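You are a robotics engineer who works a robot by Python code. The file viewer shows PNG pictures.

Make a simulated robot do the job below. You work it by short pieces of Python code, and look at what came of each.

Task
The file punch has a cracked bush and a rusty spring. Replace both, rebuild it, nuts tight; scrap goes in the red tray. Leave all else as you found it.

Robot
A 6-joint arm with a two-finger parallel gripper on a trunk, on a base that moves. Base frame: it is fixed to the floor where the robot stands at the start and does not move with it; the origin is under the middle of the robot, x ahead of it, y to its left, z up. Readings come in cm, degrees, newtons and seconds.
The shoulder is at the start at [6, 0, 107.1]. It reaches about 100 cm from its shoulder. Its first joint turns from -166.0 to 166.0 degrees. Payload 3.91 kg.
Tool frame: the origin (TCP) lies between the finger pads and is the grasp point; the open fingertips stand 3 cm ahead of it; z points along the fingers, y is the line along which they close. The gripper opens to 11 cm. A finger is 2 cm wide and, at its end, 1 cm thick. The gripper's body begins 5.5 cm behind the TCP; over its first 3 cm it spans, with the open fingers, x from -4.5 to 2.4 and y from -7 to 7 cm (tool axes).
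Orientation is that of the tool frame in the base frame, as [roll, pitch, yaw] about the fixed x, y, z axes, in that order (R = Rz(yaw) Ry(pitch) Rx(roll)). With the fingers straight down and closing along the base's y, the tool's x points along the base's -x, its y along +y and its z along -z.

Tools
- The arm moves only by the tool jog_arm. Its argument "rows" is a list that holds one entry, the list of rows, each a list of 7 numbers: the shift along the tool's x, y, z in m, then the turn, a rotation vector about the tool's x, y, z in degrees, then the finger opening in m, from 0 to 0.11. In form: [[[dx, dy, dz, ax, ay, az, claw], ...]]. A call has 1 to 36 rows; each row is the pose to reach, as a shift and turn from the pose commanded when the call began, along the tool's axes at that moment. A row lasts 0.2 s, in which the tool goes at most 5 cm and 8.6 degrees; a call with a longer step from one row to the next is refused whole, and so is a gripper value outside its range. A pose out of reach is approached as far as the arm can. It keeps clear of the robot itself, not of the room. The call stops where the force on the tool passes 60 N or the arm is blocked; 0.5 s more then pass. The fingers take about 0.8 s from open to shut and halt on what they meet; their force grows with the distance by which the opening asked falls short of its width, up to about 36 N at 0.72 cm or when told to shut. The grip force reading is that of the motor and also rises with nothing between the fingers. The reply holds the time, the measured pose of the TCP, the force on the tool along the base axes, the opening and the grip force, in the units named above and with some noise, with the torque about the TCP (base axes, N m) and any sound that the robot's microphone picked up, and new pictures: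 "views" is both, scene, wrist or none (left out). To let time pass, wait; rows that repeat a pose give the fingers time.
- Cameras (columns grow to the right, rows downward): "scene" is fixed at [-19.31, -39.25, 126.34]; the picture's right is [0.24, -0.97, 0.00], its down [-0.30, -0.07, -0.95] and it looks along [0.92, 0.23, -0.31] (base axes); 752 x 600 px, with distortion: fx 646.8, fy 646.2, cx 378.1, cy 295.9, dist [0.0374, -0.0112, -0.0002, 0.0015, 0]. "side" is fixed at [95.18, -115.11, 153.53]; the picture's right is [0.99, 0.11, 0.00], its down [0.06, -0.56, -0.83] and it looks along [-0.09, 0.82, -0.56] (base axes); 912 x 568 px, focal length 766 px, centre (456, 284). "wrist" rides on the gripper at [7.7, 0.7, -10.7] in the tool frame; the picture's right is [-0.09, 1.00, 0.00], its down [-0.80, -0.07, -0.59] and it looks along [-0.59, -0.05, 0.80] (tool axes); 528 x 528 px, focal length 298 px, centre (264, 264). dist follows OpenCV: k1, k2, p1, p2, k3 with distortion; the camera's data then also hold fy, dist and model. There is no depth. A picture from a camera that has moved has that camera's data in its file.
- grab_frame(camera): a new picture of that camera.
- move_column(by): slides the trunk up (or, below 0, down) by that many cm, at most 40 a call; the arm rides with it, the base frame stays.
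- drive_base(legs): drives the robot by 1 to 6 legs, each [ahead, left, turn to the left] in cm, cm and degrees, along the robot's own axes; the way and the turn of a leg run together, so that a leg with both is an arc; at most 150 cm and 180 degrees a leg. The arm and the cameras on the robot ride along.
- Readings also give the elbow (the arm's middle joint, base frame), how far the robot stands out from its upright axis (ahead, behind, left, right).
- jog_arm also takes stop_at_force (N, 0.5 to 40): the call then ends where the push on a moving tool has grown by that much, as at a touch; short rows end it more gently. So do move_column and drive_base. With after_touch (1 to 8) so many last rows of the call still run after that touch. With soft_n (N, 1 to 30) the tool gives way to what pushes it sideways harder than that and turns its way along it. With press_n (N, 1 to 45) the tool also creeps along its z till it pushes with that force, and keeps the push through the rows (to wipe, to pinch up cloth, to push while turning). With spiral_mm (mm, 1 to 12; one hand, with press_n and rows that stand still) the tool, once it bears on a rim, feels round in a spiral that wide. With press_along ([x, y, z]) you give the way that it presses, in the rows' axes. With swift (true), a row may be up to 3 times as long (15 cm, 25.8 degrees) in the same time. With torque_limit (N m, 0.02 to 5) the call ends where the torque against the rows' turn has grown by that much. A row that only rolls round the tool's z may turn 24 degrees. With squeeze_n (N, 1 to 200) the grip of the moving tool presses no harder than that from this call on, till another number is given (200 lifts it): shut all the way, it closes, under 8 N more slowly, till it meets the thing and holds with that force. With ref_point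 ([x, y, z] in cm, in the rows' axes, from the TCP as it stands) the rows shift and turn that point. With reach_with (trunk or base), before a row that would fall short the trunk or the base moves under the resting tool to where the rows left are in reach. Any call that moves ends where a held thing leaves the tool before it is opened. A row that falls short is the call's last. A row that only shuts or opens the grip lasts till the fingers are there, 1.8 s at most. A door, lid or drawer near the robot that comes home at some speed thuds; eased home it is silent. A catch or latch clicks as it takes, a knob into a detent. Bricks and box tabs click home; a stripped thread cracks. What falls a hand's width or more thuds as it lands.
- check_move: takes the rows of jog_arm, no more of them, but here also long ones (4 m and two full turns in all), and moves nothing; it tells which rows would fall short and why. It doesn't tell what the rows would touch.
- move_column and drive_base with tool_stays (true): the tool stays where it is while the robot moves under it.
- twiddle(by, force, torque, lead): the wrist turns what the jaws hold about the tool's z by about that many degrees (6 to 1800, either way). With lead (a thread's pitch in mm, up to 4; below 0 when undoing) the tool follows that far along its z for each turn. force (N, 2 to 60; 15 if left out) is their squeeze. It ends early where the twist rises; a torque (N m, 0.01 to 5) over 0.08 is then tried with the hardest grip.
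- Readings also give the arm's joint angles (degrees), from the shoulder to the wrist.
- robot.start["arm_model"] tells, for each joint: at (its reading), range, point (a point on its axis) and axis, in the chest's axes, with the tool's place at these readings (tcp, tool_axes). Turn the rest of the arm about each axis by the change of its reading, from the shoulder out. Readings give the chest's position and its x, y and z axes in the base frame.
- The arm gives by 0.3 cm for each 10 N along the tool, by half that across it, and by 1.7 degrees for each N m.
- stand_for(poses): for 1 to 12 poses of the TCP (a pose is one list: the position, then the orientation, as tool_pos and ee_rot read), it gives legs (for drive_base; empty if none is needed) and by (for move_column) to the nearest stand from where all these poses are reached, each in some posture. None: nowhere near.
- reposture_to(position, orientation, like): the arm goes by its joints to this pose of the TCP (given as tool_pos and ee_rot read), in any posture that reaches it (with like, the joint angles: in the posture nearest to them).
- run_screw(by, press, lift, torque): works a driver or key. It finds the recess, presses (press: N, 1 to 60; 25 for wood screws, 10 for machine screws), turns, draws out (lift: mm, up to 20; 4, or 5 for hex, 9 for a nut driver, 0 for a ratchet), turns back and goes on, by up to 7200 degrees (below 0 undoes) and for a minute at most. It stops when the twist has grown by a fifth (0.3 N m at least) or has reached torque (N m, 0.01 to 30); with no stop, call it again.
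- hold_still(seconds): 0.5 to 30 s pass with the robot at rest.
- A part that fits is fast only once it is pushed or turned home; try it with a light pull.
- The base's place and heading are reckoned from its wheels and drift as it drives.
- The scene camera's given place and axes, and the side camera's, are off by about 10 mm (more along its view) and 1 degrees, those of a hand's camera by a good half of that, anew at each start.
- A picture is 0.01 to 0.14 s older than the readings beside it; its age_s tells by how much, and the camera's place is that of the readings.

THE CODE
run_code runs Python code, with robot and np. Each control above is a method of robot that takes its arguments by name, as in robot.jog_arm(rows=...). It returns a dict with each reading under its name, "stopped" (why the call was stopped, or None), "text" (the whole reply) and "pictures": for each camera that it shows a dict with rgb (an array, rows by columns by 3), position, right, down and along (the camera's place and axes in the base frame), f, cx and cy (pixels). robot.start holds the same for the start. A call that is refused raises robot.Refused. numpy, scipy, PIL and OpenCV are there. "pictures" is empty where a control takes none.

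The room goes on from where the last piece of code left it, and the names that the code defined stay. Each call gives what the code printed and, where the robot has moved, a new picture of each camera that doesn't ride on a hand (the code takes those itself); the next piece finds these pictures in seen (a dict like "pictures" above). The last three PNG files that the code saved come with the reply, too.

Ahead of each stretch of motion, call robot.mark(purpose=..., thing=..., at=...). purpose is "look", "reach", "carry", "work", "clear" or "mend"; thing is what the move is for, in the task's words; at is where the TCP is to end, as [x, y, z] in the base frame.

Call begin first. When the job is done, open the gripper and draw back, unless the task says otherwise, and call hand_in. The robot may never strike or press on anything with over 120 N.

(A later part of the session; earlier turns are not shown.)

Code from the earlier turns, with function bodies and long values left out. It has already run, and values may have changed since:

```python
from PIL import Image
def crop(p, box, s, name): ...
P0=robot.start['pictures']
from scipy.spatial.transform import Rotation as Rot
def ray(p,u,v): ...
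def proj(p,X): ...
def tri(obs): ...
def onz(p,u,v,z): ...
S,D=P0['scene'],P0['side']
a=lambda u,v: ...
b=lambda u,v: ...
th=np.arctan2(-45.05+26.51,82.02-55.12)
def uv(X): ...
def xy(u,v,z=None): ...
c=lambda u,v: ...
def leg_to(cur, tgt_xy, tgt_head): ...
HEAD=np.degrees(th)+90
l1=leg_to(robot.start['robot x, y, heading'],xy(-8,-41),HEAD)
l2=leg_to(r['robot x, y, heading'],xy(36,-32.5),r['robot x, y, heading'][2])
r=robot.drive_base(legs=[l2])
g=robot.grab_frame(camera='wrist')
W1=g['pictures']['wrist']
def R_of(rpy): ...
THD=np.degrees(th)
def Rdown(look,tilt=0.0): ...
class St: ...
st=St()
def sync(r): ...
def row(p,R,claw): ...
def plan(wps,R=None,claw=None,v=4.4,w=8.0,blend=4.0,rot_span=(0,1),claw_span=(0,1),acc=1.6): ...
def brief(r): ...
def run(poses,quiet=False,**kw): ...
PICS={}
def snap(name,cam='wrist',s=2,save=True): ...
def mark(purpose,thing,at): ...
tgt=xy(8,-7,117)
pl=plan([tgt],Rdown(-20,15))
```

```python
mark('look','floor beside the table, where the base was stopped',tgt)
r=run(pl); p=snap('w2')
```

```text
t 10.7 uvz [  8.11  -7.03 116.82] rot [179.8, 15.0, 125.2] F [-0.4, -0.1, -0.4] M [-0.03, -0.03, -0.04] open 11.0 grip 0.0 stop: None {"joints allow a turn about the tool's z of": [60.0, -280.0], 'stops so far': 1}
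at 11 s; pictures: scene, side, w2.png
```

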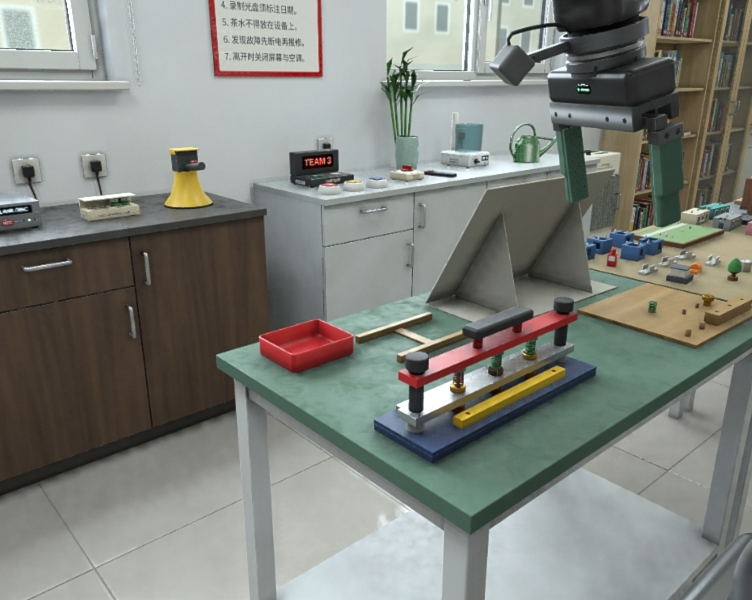

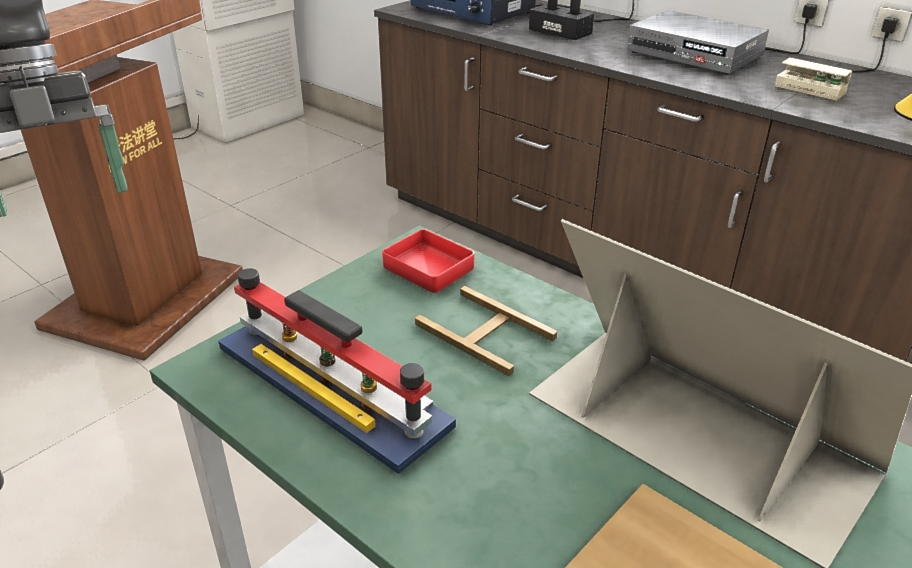

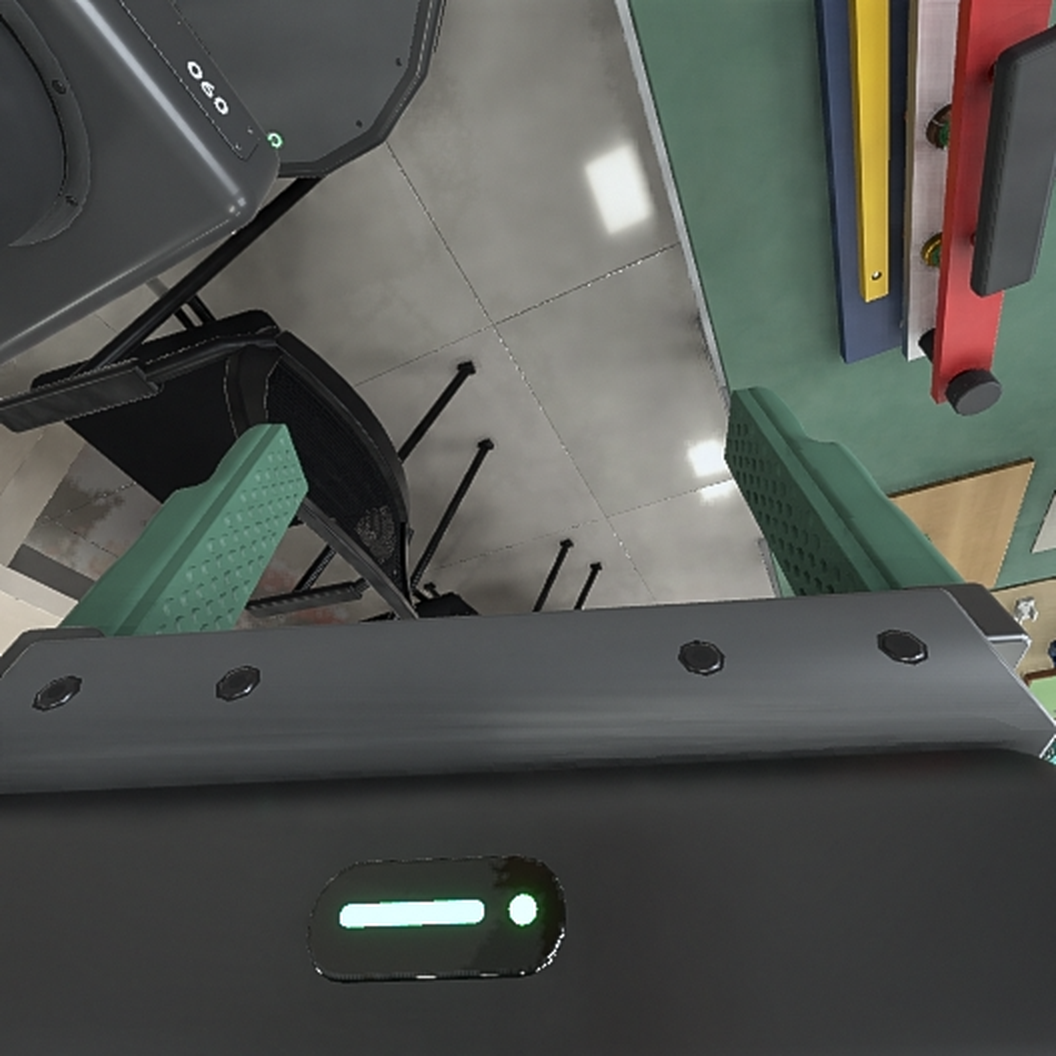

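```python
p=PICS['w2']
for n,q in {'f1':(466,367),'f2':(487,443),'f3':(567,542),'f4':(597,566),'legbase':(318,180),'tileX':(493,325),'tile2':(604,517),'tleg':(775,590),'front1':(150,285)}.items(): print(n,uv(onz(p,q[0]/2,q[1]/2,0)))
for n,q in {'edge0':(632,0),'edge1':(727,390),'boardcorner':(1033,460)}.items(): print(n,uv(onz(p,q[0]/2,q[1]/2,80.5)))
for z in (20,40,60,65): print('legtop',z,uv(onz(p,95/2,365/2,z)),'leg', uv(onz(p,318/2,180/2,z/3)))
for z in (75,80,85,90): print('back',z,uv(onz(p,280/2,335/2,z)),uv(onz(p,400/2,455/2,z)),uv(onz(p,410/2,540/2,z)))
for z in (20,25,30,35): print('base',z,uv(onz(p,318/2,176/2,z)),uv(onz(p,430/2,70/2,z)))
print(uv(p['position']), uv(r['chest position']), r['robot x, y, heading'], r['stands out'])
im=np.clip((p['rgb']/255.)**0.55*255,0,255).astype(np.uint8)
crop(im,(0,0,400,320),3.2,'a.png')
crop(seen['scene'],(620,400,752,600),5,'b.png')
```

```text
f1 [ 76.81 -53.03   0.  ]
f2 [102.04 -60.53  -0.  ]
f3 [155.74 -57.68   0.  ]
f4 [174.31 -53.3    0.  ]
legbase [ 26.65 -57.21   0.  ]
tileX [ 69.27 -41.46   0.  ]
tile2 [148.59 -41.57  -0.  ]
tleg [222.14   4.04   0.  ]
front1 [  27.7  -104.44    0.  ]
edge0 [ 8.95  0.09 80.5 ]
edge1 [39.77 -0.13 80.5 ]
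boardcorner [64.24 28.29 80.5 ]
legtop 20 [  30.4  -113.38   20.  ] leg [ 25.17 -54.32   6.67]
legtop 40 [ 24.41 -92.42  40.  ] leg [ 23.69 -51.44  13.33]
legtop 60 [ 18.41 -71.46  60.  ] leg [ 22.21 -48.56  20.  ]
legtop 65 [ 16.91 -66.21  65.  ] leg [ 21.84 -47.84  21.67]
back 75 [ 19.22 -37.13  75.  ] [ 37.45 -36.05  75.  ] [ 51.59 -44.12  75.  ]
back 80 [ 17.19 -33.74  80.  ] [ 33.61 -32.77  80.  ] [ 46.34 -40.03  80.  ]
back 85 [ 15.17 -30.35  85.  ] [ 29.77 -29.48  85.  ] [ 41.1  -35.95  85.  ]
back 90 [ 13.14 -26.96  90.  ] [ 25.94 -26.2   90.  ] [ 35.85 -31.86  90.  ]
base 20 [ 21.74 -48.16  20.  ] [ 17.55 -24.35  20.  ]
base 25 [ 20.65 -46.02  25.  ] [ 16.67 -23.34  25.  ]
base 30 [ 19.57 -43.87  30.  ] [ 15.78 -22.32  30.  ]
base 35 [ 18.48 -41.73  35.  ] [ 14.89 -21.31  35.  ]
[ -1.16  -3.02 125.29] [ -5.09 -39.89 107.06] [14.74, -64.83, 55.6] [40.3, 28.0, 28.0, 28.0]
at 11 s; pictures: a.png, b.png
```

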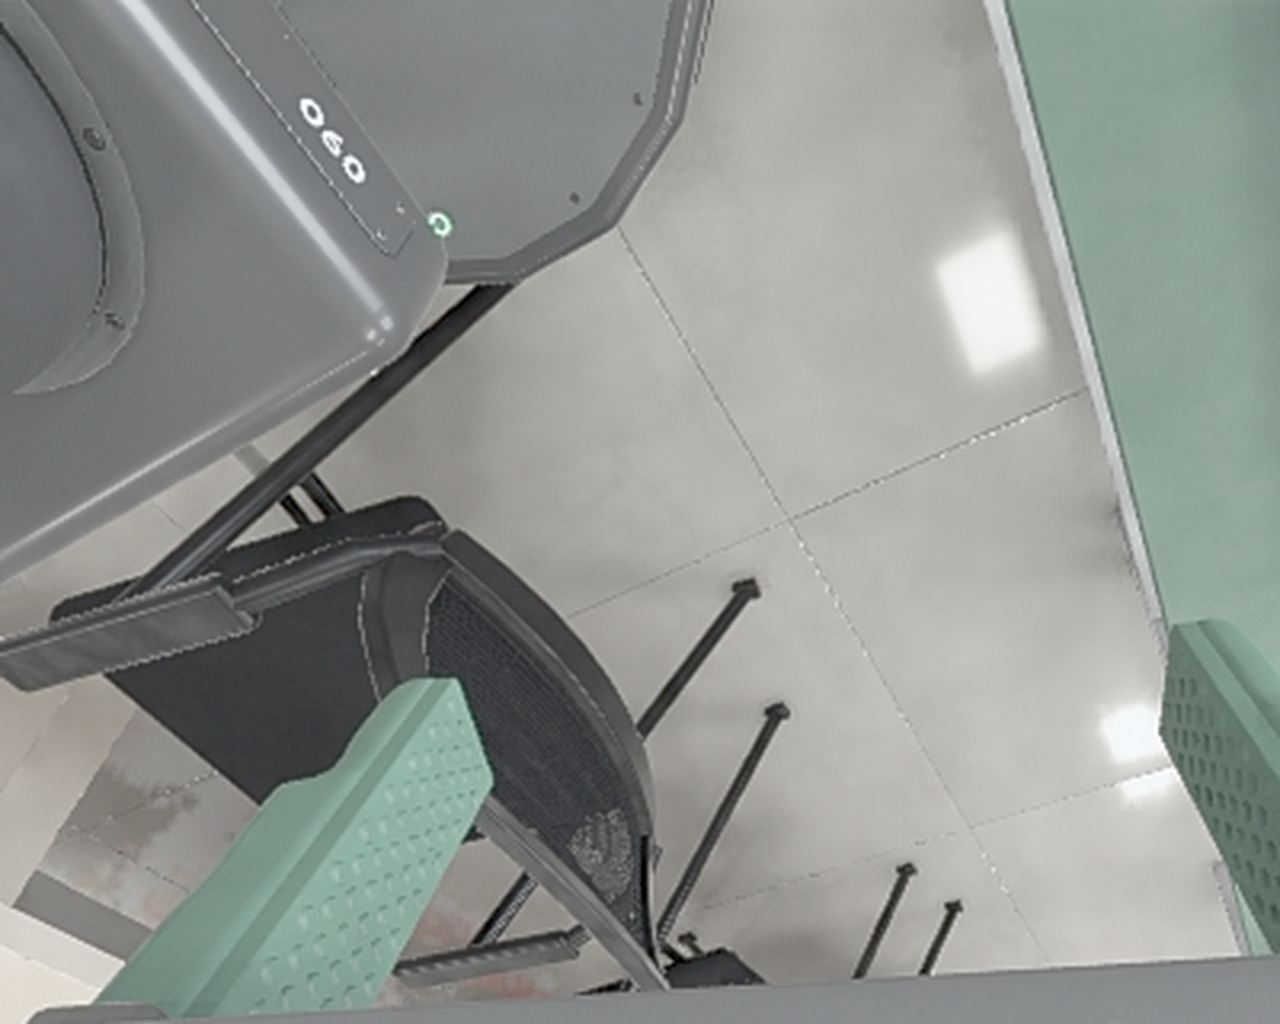

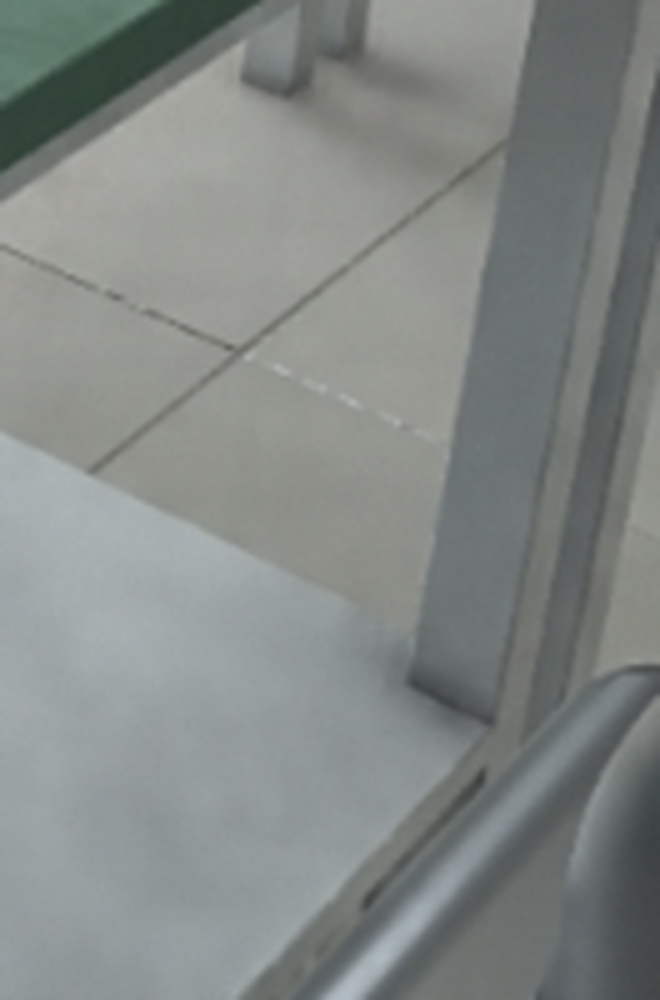

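```python
W0=P0['wrist']
print('corner2 wrist',[uv(onz(W0,526/2,547/2,z)) for z in (80,80.5,81)])
print('far leg foot',uv(onz(W0,505/2,290/2,0)),'near leg foot',uv(onz(W0,255/2,150/2,0)), uv(onz(W1,397/2,120/2,0)), uv(onz(W1,440/2,393/2,0)))
print('corner W1',uv(onz(W1,165/2,101/2,80.5)))
print('lectern',[uv(onz(D,*q,3))[:2] for q in ((243,267),(143,356),(36,324))],[uv(onz(W1,q[0]/2,q[1]/2,3))[:2] for q in ((980,288),(985,500))])
print('lectern top',[uv(onz(D,200,20,z)) for z in (100,110,120)])
print('cabinet D',[uv(onz(D,*q,0))[:2] for q in ((400,198),(580,275))],'S',[uv(onz(S,*q,0))[:2] for q in ((0,494),(230,410))])
print('aircon',[uv(onz(D,*q,0))[:2] for q in ((222,142),(303,115))])
print('cab top',tri([(S,(266,210)),(D,(912,152))]), [uv(onz(D,*q,85))[:2] for q in ((375,10),(912,152))], uv(onz(S,266,210,85)),uv(onz(S,325,197,85)),uv(onz(S,598,158,85)))
print('easel top',[uv(tri([(S,(486,189)),(D,(561,219))])[0])], [uv(onz(S,613,170,z)) for z in (106,107.5)], [uv(onz(D,912,364,z)) for z in (106,107.5)])
print('easel foot',[uv(onz(D,*q,80.7))[:2] for q in ((531,392),(606,332),(886,472),(826,567))])
p=PICS['w2']
print('nutB w2',tri([(p,(975/2,392/2)),(S,a(1020,153))]),'nutA W1',tri([(W1,(68/2,451/2)),(S,a(285,430))]))
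crop(seen['scene'],(200,140,660,420),2.8,'a.png')
```

```text
corner2 wrist [array([-1.44, 57.06, 80.  ]), array([-1.78, 56.86, 80.5 ]), array([-2.13, 56.67, 81.  ])]
far leg foot [ 0.24 53.22  0.  ] near leg foot [1.05 5.11 0.  ] [1.68 3.24 0.  ] [ 2.97 51.92  0.  ]
corner W1 [-0.64 -0.42 80.5 ]
lectern [array([-120.21,   88.39]), array([-101.81,   38.17]), array([-142.61,   23.98])] [array([-103.03,   38.54]), array([-121.68,   88.53])]
lectern top [array([-87.06,  69.7 , 100.  ]), array([-54.05,  50.06, 110.  ]), array([-21.05,  30.43, 120.  ])]
cabinet D [array([-118.75,  167.13]), array([-28.23, 167.76])] S [array([-18.91, 178.13]), array([ 64.3, 179. ])]
aircon [array([-224.85,  151.41]), array([-222.05,  199.61])]
cab top (array([174.06,  45.14,  86.35]), [1.34, 1.34]) [array([-102.99,  144.27]), array([ 63.85, 141.15])] [ 70.73 153.7   85.  ] [102.47 161.93  85.  ] [302.47 164.31  85.  ]
easel top [array([ 44.65,  36.12, 107.48])] [array([102.85,  44.68, 106.  ]), array([ 91.75,  38.59, 107.5 ])] [array([ 85.52,  35.43, 106.  ]), array([ 85.64,  33.19, 107.5 ])]
easel foot [array([44.97, 31.66]), array([45.57, 50.25]), array([86.83, 48.84]), array([86.06, 30.19])]
nutB w2 (array([ 76.83, -43.71,  95.31]), [0.58, 0.58]) nutA W1 (array([ 51.68, -26.41,  95.01]), [0.26, 0.26])
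at 11 s; pictures: a.png
```

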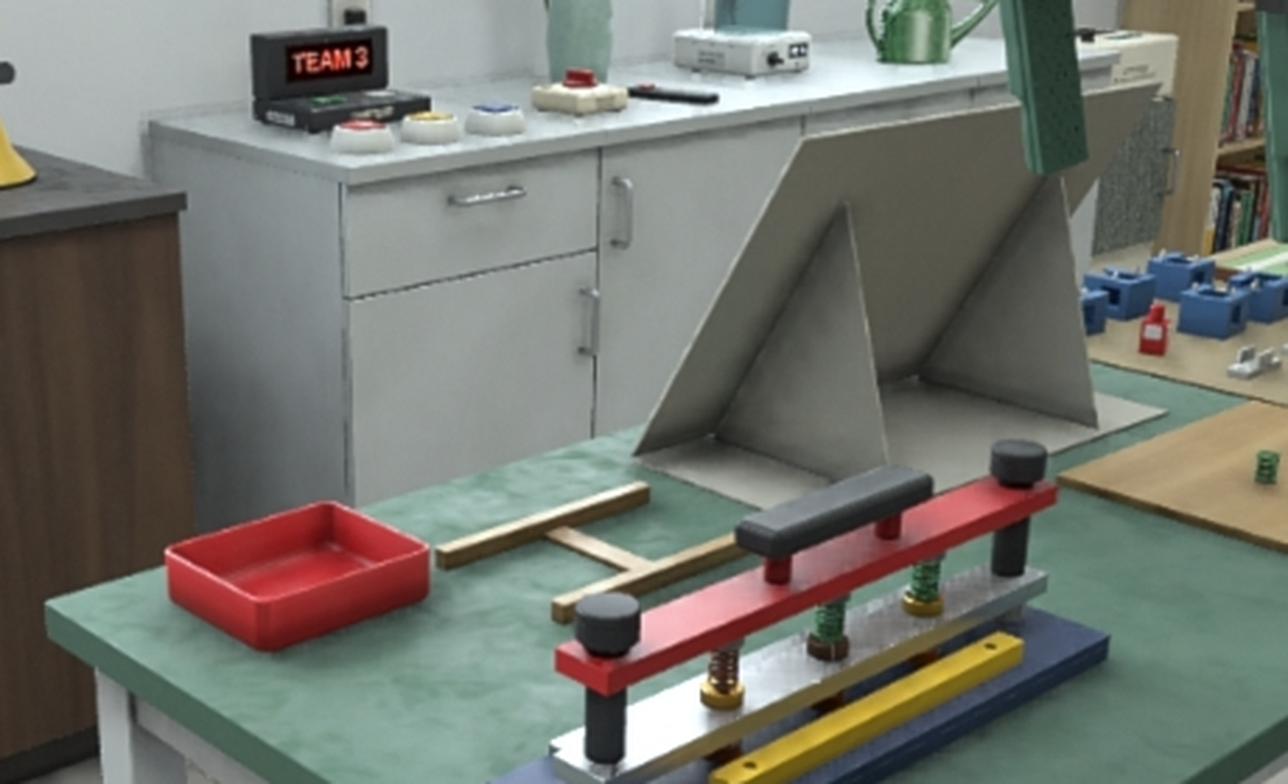

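```python
cur=list(r['chest position'][:2])+[55.5]
w1=(xy(-46,28),THD); w2_=(xy(8,97),THD-90); w3=(xy(46,91),THD-90)
legs=[leg_to(cur,*w1),leg_to([*w1[0],w1[1]],*w2_),leg_to([*w2_[0],w2_[1]],*w3)]
print(np.array(legs))
mark('reach','file punch, from the free side of the table',xy(33,58,117))
r=robot.drive_base(legs=legs); print(r['text']); sync(r)
print(uv(r['chest position']), uv(r['tool_pos']))
p=snap('w3')
```

```text
[[ 21.25  85.45 -90.08]
 [-11.78  96.6  -90.  ]
 [  6.    38.     0.  ]]
clock: 22.1
tool_pos: [102.09, -5.28, 116.88]
ee_rot: [179.9, 15.0, -54.1]
force: [-0.1, -1.1, -0.5]
moment: [0.01, -0.01, -0.01]
opening: 11.0
grip_force: 0.1
joint angles: [3.6, 0.6, 0.0, 106.1, -14.8, 77.9, 110.2]
elbow: [130.73, 13.16, 150.42]
trunk travel left (down, up): [-48.6, 5.4]
robot x, y, heading: [131.16, 14.34, -124.1]
stands out: [40.3, 28.0, 28.0, 28.0]
chest position: [131.24, 14.57, 107.07]
chest axes: [[-0.5579, -0.8299, 0.0], [0.8299, -0.5579, 0.0006], [-0.0004, 0.0003, 1.0]]
stops so far: 1
cut short: leg 1, 2
[ 45.7   91.82 107.07] [ 32.97  58.94 116.88]
at 22 s; pictures: scene, side, w3.png
```

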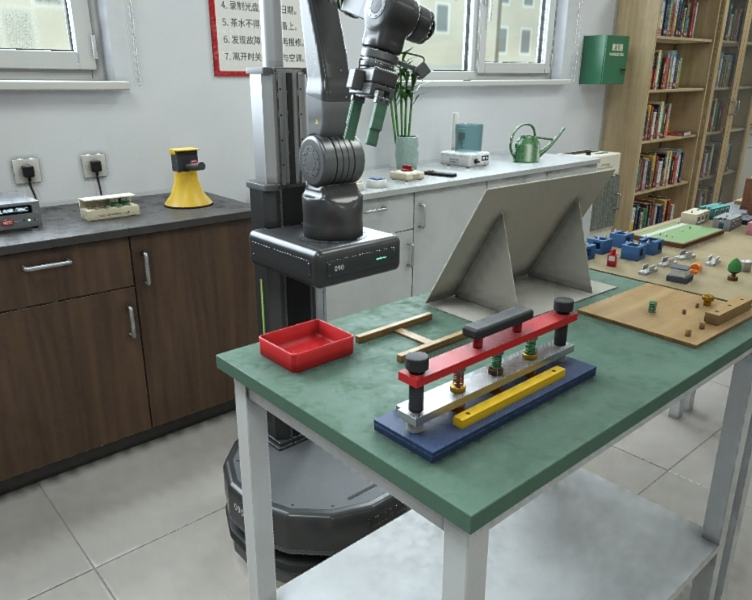

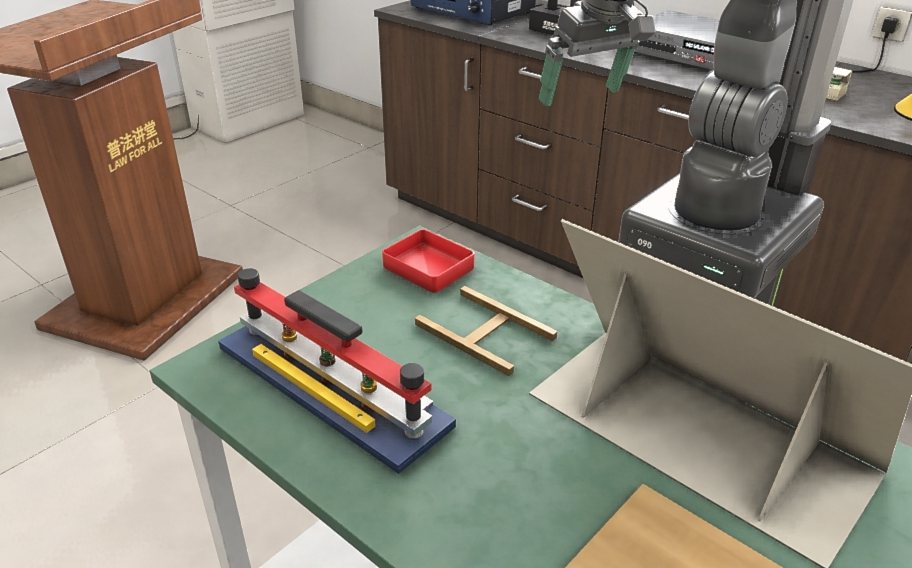

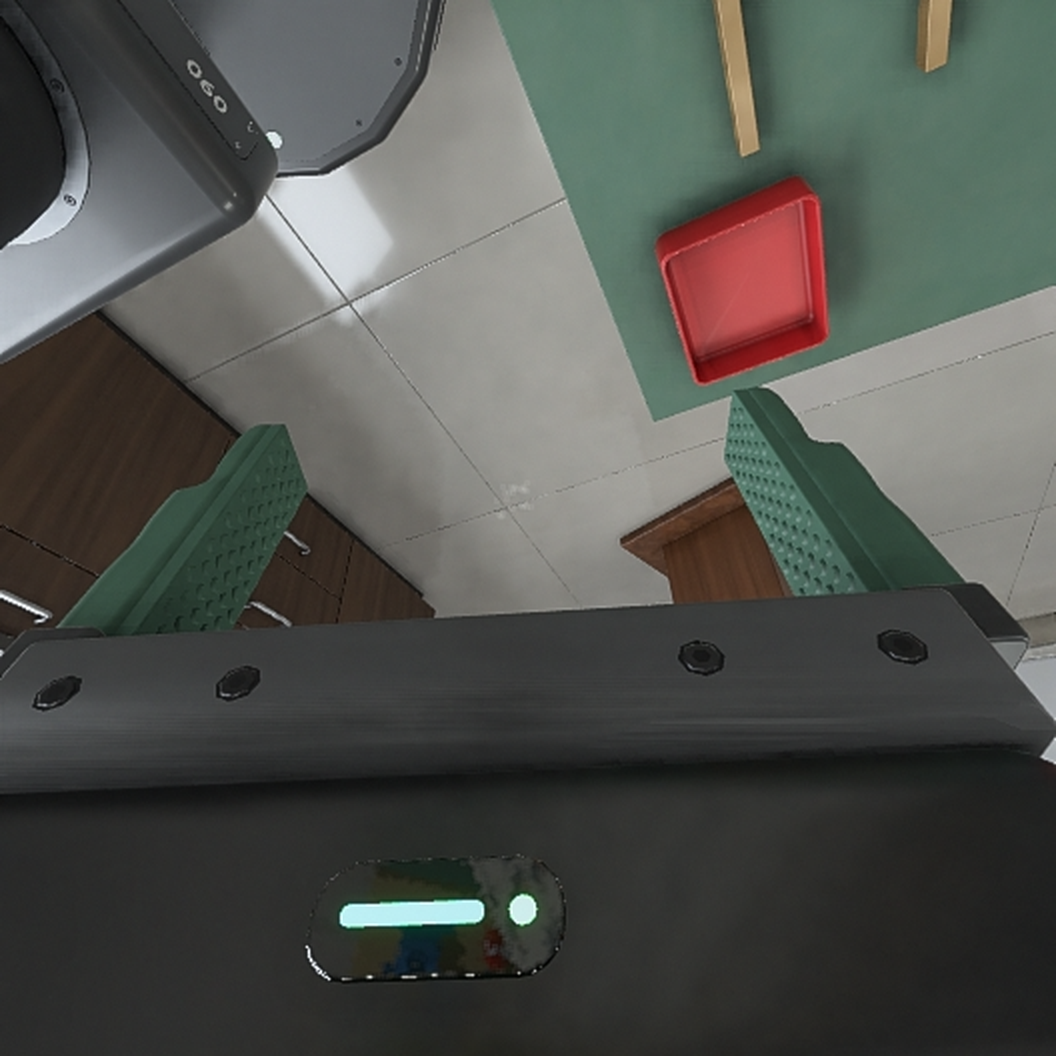

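```python
p=PICS['w3']
for z in (80,80.5,81):
    print(z,[uv(onz(p,q[0]/2,q[1]/2,z))[:2] for q in ((493,0),(654,421),(1056,287))])
print('H',[uv(onz(p,q[0]/2,q[1]/2,82))[:2] for q in ((750,152),(935,66))])
print('tray',[uv(onz(p,q[0]/2,q[1]/2,84))[:2] for q in ((657,245),(818,193),(828,340),(699,383))])
# shelf edge seen by the scene camera
Sx=seen['scene']
for z in (12,16,20): print('shelf',z,[uv(onz(Sx,*q,z))[:2] for q in ((280,586),(410,512),(583,468),(716,545))])
print('shelf W0',[ (z,uv(onz(W0,487/2,332/2,z))[:2],uv(onz(W0,200/2,165/2,z))[:2]) for z in (12,16,20)])
print('shelf W1',[ (z,uv(onz(W1,427/2,452/2,z))[:2],uv(onz(W1,330/2,474/2,z))[:2],uv(onz(W1,370/2,150/2,z))[:2]) for z in (12,16,20)])
crop(Sx,(200,400,500,600),4,'a.png')
```

```text
80 [array([35.64, 59.09]), array([ 0.29, 59.04]), array([ 0.03, 24.93])]
80.5 [array([35.71, 59.05]), array([ 0.75, 58.99]), array([ 0.5 , 25.27])]
81 [array([35.79, 59.  ]), array([ 1.22, 58.95]), array([ 0.97, 25.6 ])]
H [array([22.14, 47.04]), array([22.2 , 36.21])]
tray [array([19.81, 54.24]), array([18.66, 43.66]), array([ 6.3 , 43.64]), array([ 6.53, 54.04])]
shelf 12 [array([18.67, 72.13]), array([61.47, 71.51]), array([117.33,  51.57]), array([111.75,   9.82])]
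shelf 16 [array([16.34, 68.28]), array([57.65, 67.68]), array([111.56,  48.44]), array([106.18,   8.15])]
shelf 20 [array([14.02, 64.43]), array([53.83, 63.85]), array([105.78,  45.31]), array([100.6 ,   6.48])]
shelf W0 [(12, array([ 5.38, 52.67]), array([4.25, 1.76])), (16, array([ 4.1 , 52.25]), array([3.01, 3.21])), (20, array([ 2.82, 51.83]), array([1.77, 4.67]))]
shelf W1 [(12, array([ 5.58, 59.46]), array([27.1 , 62.93]), array([4.46, 6.39])), (16, array([ 4.62, 57.3 ]), array([25.35, 60.64]), array([3.54, 6.18])), (20, array([ 3.66, 55.14]), array([23.6 , 58.35]), array([2.62, 5.97]))]
at 22 s; pictures: a.png
```

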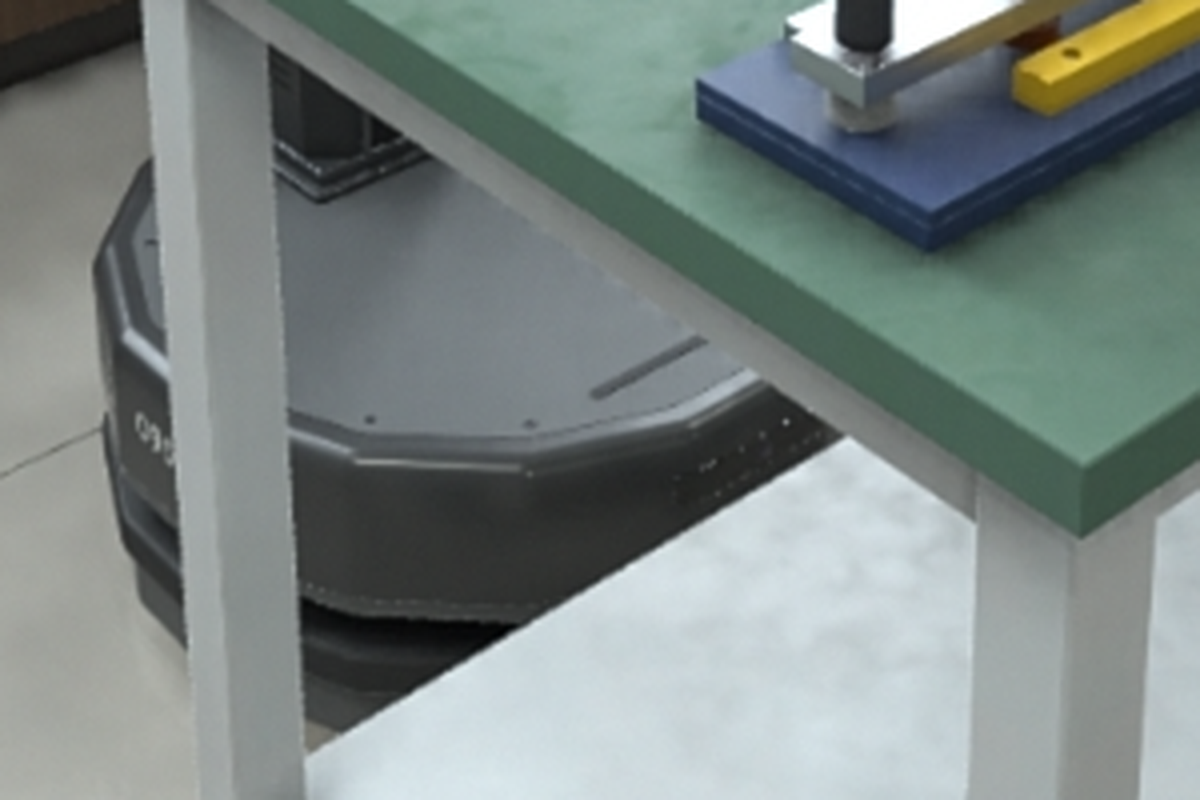

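```python
print('nutA',uv(onz(W1,68/2,451/2,93.1)),'nutB',uv(onz(PICS['w2'],975/2,392/2,93.1)))
mark('reach','file punch',xy(37,53.4,117))
r=robot.drive_base(legs=[[5.5,4.0,0]]); print(r['text']); sync(r)
print(uv(r['chest position']), uv(r['tool_pos']))
p=snap('w4',save=False)
print([uv(onz(p,q[0]/2,q[1]/2,80.5))[:2] for q in ((493,0),(654,421),(1056,287))])
```

```text
nutA [ 4.9  13.91 93.1 ] nutB [36.05 14.55 93.1 ]
clock: 23.4
tool_pos: [102.44, -12.12, 116.88]
ee_rot: [179.9, 15.0, -54.1]
force: [-0.7, 0.1, -0.7]
moment: [0.0, -0.03, 0.0]
opening: 11.0
grip_force: 0.1
joint angles: [3.7, 0.6, 0.0, 106.1, -14.8, 77.9, 110.2]
elbow: [131.03, 6.11, 150.48]
trunk travel left (down, up): [-48.6, 5.4]
robot x, y, heading: [131.51, 7.66, -124.1]
stands out: [40.3, 28.0, 28.0, 28.0]
chest position: [131.49, 7.7, 107.06]
chest axes: [[-0.5584, -0.8296, -0.0001], [0.8296, -0.5584, 0.0001], [-0.0001, -0.0001, 1.0]]
stops so far: 1
[ 49.81  86.31 107.06] [ 37.14  53.5  116.88]
[array([39.92, 53.38]), array([ 5.  , 53.31]), array([ 4.71, 19.59])]
at 23 s; pictures: scene, side
```

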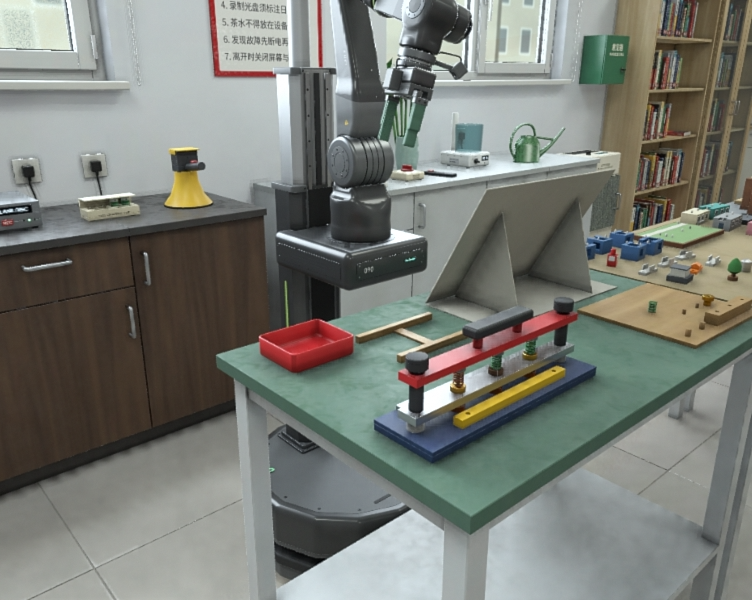

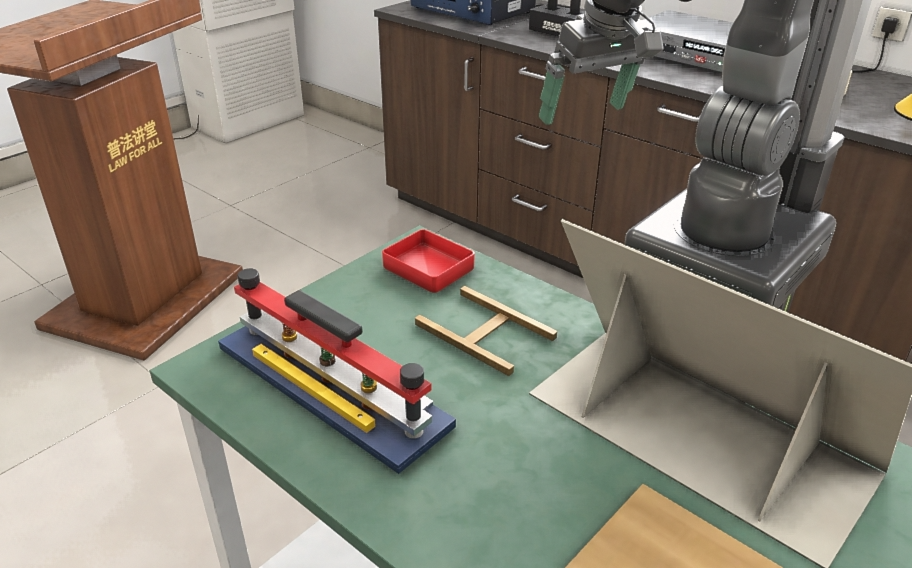

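```python
tgt=xy(53,50,117); pl=plan([tgt],Rdown(-78,7))
print(len(pl), robot.check_move(rows=[[row(*q) for q in pl]])['text'])
mark('look','card on the easel by the file punch',tgt)
r=run(pl); print(r['joint angles']); p=snap('w5')
```

```text
16 every row is in reach
t 27.0 uvz [ 52.98  49.91 116.79] rot [-179.9, 7.0, 67.5] F [-0.5, -0.6, 1.4] M [0.07, -0.02, 0.01] open 11.0 grip 0.0 stop: None {"joints allow a turn about the tool's z of": [160.0, -180.0], 'stops so far': 1}
[-17.9, -2.3, 0.0, 105.0, -0.9, 70.4, 6.6]
at 27 s; pictures: scene, side, w5.png
```

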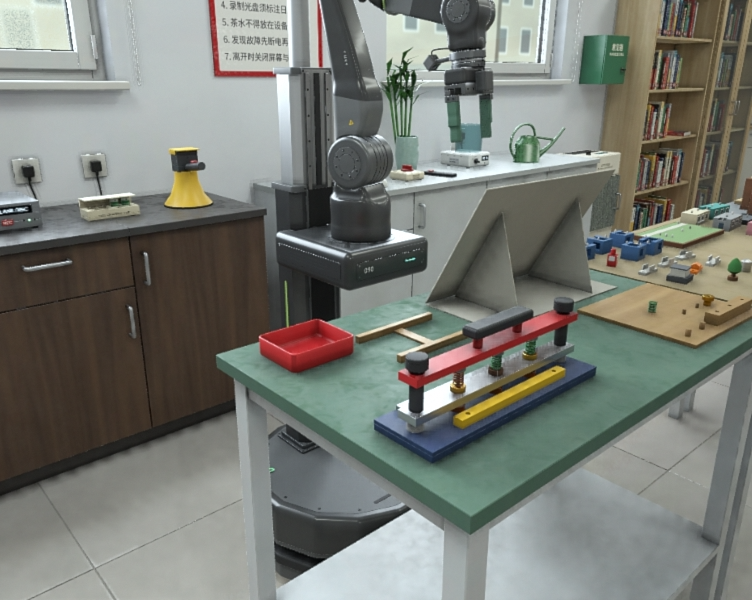

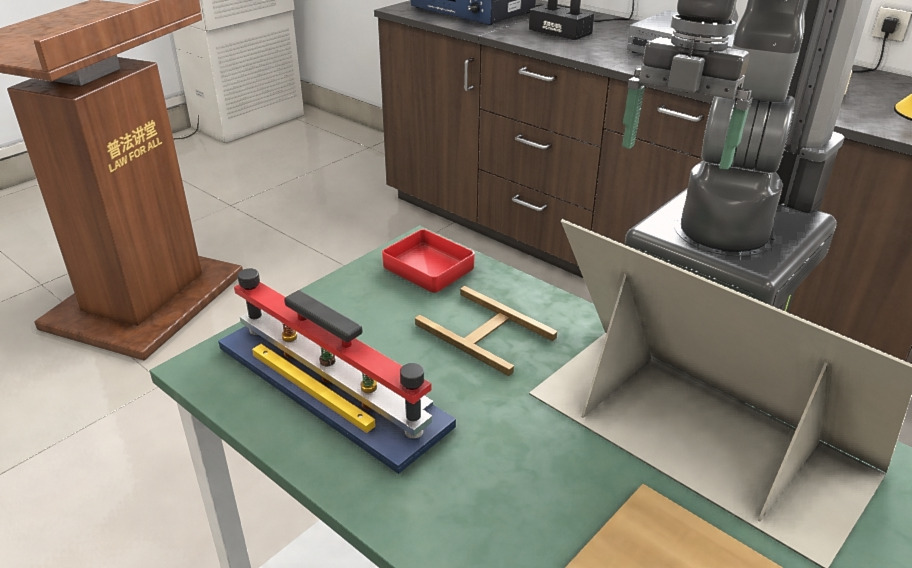

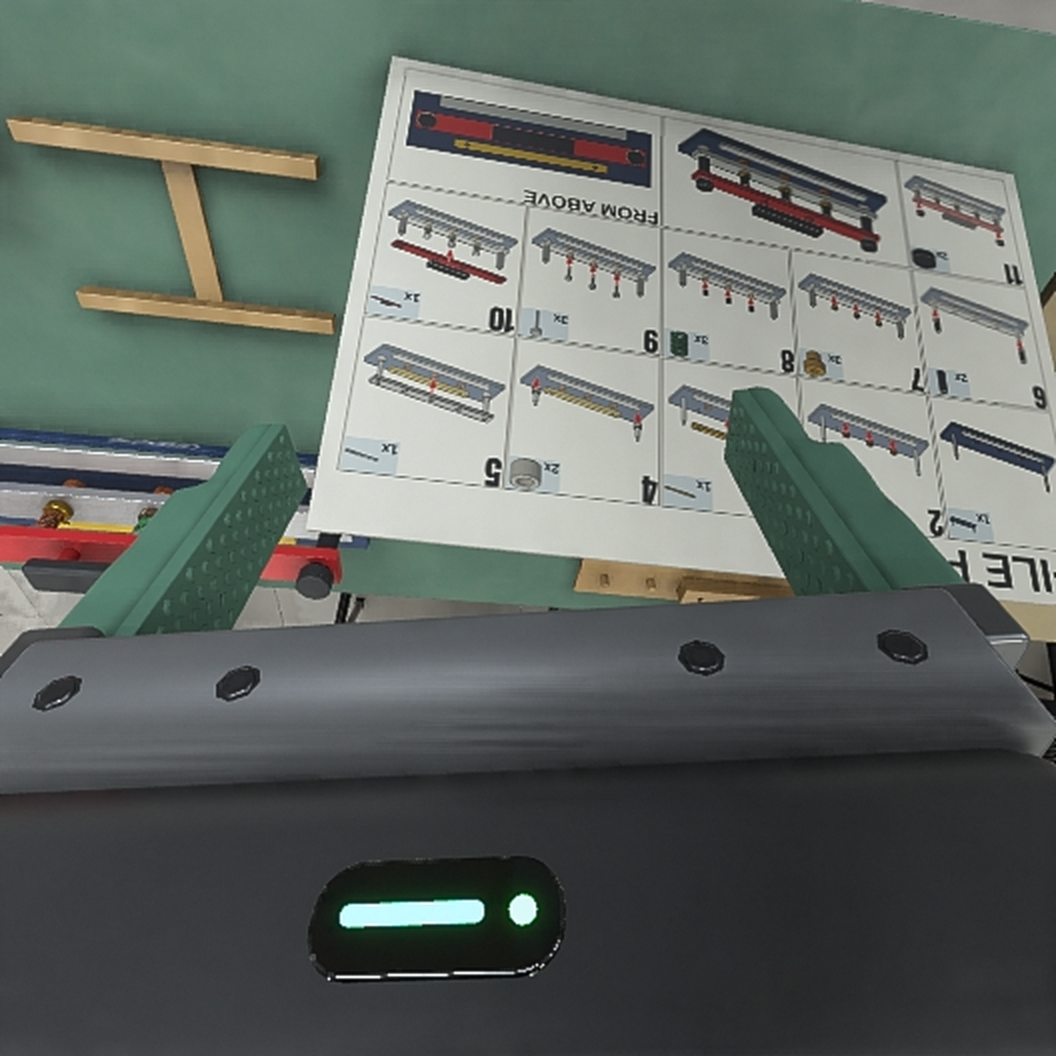

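```python
def avg(name,cam='wrist',n=6):
    ps=[robot.grab_frame(camera=cam)['pictures'][cam] for _ in range(n)]
    p=dict(ps[-1]); p['rgb']=np.clip(np.mean([q['rgb'].astype(float) for q in ps],0)+0.5,0,255).astype(np.uint8)
    for k in ('position','right','down','along'): p[k]=np.mean([q[k] for q in ps],0)
    p['all']=np.array([q['position'] for q in ps])
    PICS[name]=p; return p
p=avg('w5'); print(p['all'], st.last['clock'])
im=Image.fromarray(p['rgb'])
im.crop((150,20,350,280)).resize((1000,1300),Image.LANCZOS).rotate(180).save('a.png')
im.crop((320,50,528,300)).resize((1040,1250),Image.LANCZOS).rotate(180).save('b.png')
im.crop((0,200,420,320)).resize((1470,420),Image.LANCZOS).rotate(180).save('c.png')
```

```text
[[117.68 -16.16 126.64]
 [117.68 -16.16 126.64]
 [117.68 -16.16 126.64]
 [117.68 -16.16 126.64]
 [117.68 -16.16 126.64]
 [117.68 -16.16 126.64]] 27.0
at 27 s; pictures: a.png, b.png, c.png
```

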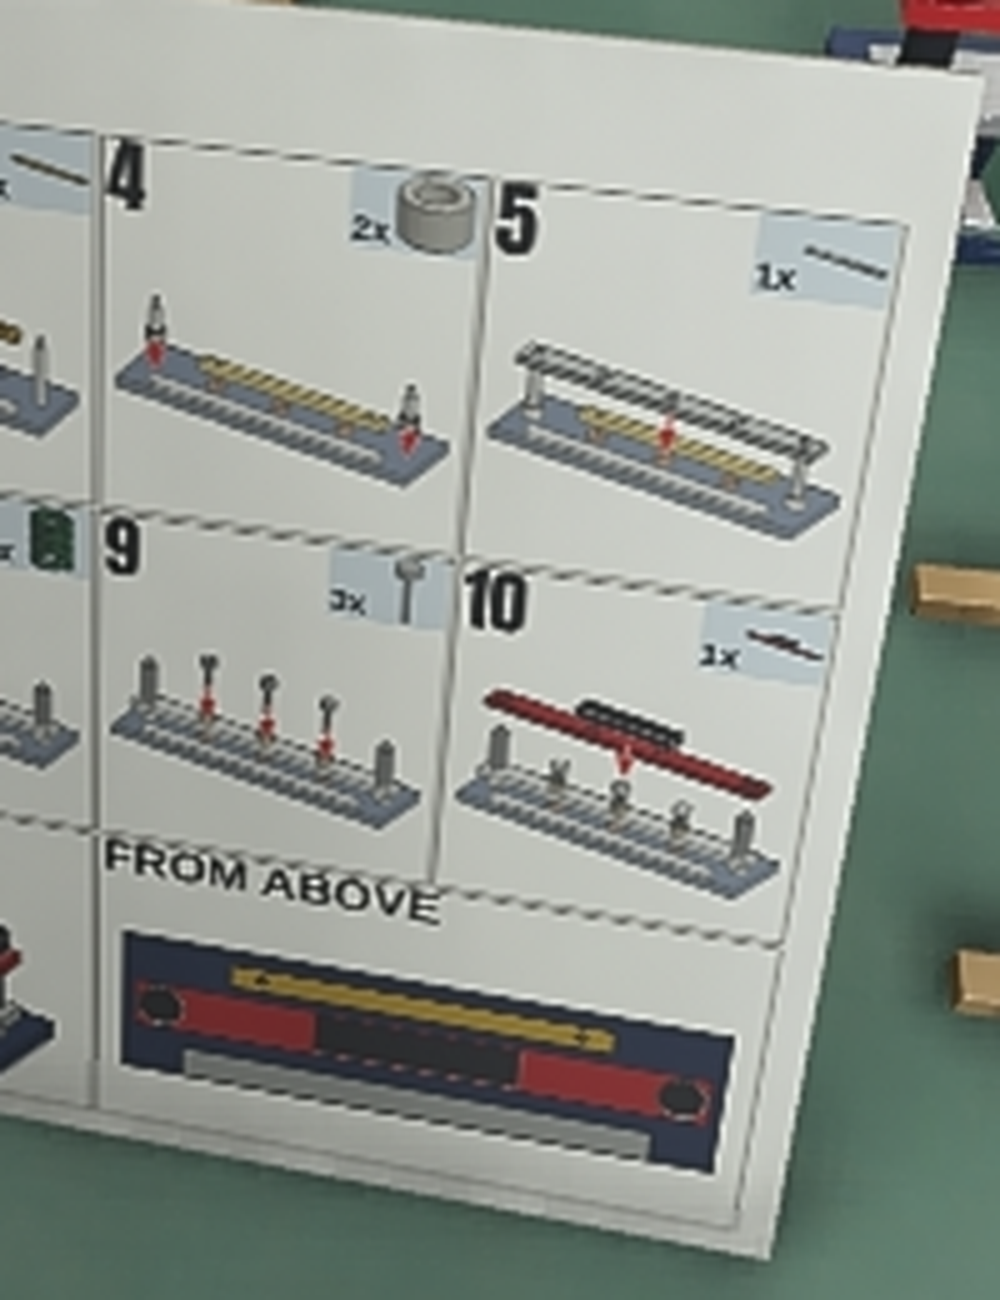

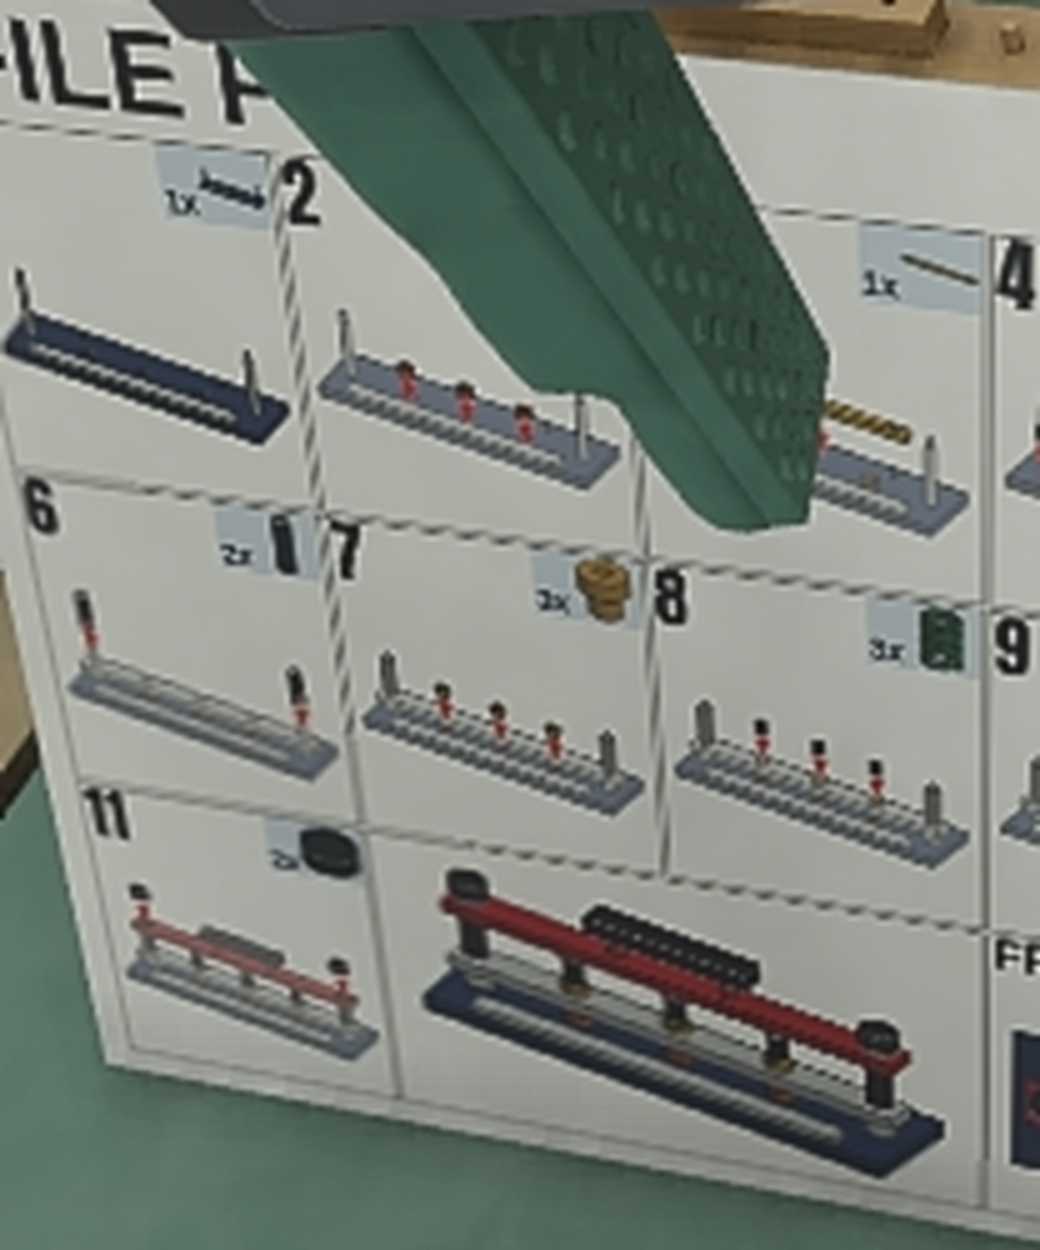

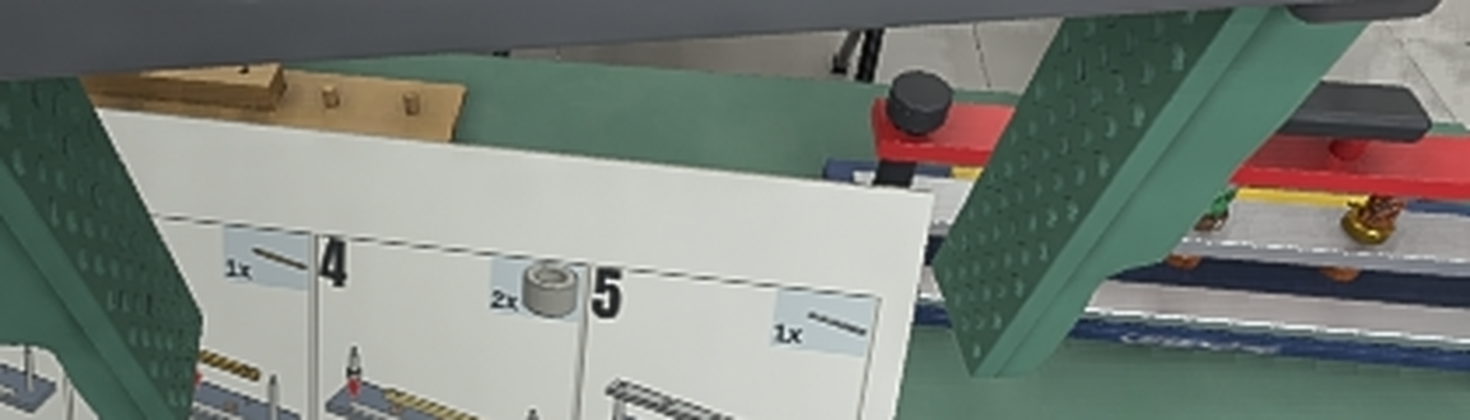

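```python
p=PICS['w5']
print('nutB',[uv(onz(p,315/2,582/2,z)) for z in (92,93,94)])
print('H',[uv(onz(p,q[0]/2,q[1]/2,81.8)) for q in ((8,121),(318,158),(78,291),(333,318))])
print('easel',uv(onz(p,393/2,56/2,80.8)),uv(onz(p,1014/2,174/2,80.8)),[uv(onz(p,307/2,529/2,z)) for z in (106,107.5)])
print('pegs',[uv(onz(p,q[0]/2,q[1]/2,81.5)) for q in ((605,577),(651,580),(575,592),(705,601))])
print('table edge',uv(onz(p,862/2,0,80.5)),uv(onz(p,1056/2,35/2,80.5)),uv(onz(p,480/2,606/2,80.5)))
# camera in tool frame
def cam_in_tool(p,r):
    R=R_of(r['ee_rot']); return R.inv().apply(np.array(p['position'])-np.array(r['tool_pos'])), R.inv().apply(np.array([p['right'],p['down'],p['along']]))
np.set_printoptions(precision=3)
print(cam_in_tool(p,st.last)); print(cam_in_tool(W0,robot.start))
t0,A0=cam_in_tool(W0,robot.start)
WT=dict(position=t0,right=A0[0],down=A0[1],along=A0[2],f=298.3,cx=264.,cy=264.)
for X in ([1,5.5,3],[-1,5.5,3],[1,-5.5,3],[-1,-5.5,3],[1,6.5,3],[1,-6.5,3],[0,0,0],[0,0,3]): print(X,proj(WT,X)*2)
crop(PICS['w2'],(90,190,190,290),10,'a.png'); crop(PICS['w3'],(340,175,440,275),10,'b.png')
```

```text
nutB [array([38.77, 17.8 , 92.  ]), array([39.15, 18.98, 93.  ]), array([39.53, 20.17, 94.  ])]
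H [array([21.06, 47.77, 81.8 ]), array([39.99, 48.08, 81.8 ]), array([21.25, 37.09, 81.8 ]), array([39.9 , 37.24, 81.8 ])]
easel [44.82 53.85 80.8 ] [86.6  52.65 80.8 ] [array([ 44.18,  38.2 , 106.  ]), array([ 44.75,  39.7 , 107.5 ])]
pegs [array([67.31,  9.93, 81.5 ]), array([72.63, 10.03, 81.5 ]), array([64.39,  6.98, 81.5 ]), array([79.99,  7.11, 81.5 ])]
table edge [71.89 59.77 80.5 ] [84.31 59.73 80.5 ] [53.66  1.96 80.5 ]
(array([  7.66 ,   0.862, -10.866]), array([[-0.087,  0.996, -0.001],
       [-0.802, -0.07 , -0.594],
       [-0.592, -0.051,  0.804]]))
(array([  7.769,   0.859, -10.775]), array([[-0.087,  0.996, -0.   ],
       [-0.8  , -0.07 , -0.596],
       [-0.593, -0.052,  0.803]]))
[1, 5.5, 3] [737.616 402.706]
[-1, 5.5, 3] [728.61  471.559]
[1, -5.5, 3] [305.68  437.324]
[-1, -5.5, 3] [327.863 501.325]
[1, 6.5, 3] [778.543 399.425]
[1, -6.5, 3] [268.001 440.344]
[0, 0, 0] [520.068 521.628]
[0, 0, 3] [521.271 454.776]
at 27 s; pictures: a.png, b.png
```

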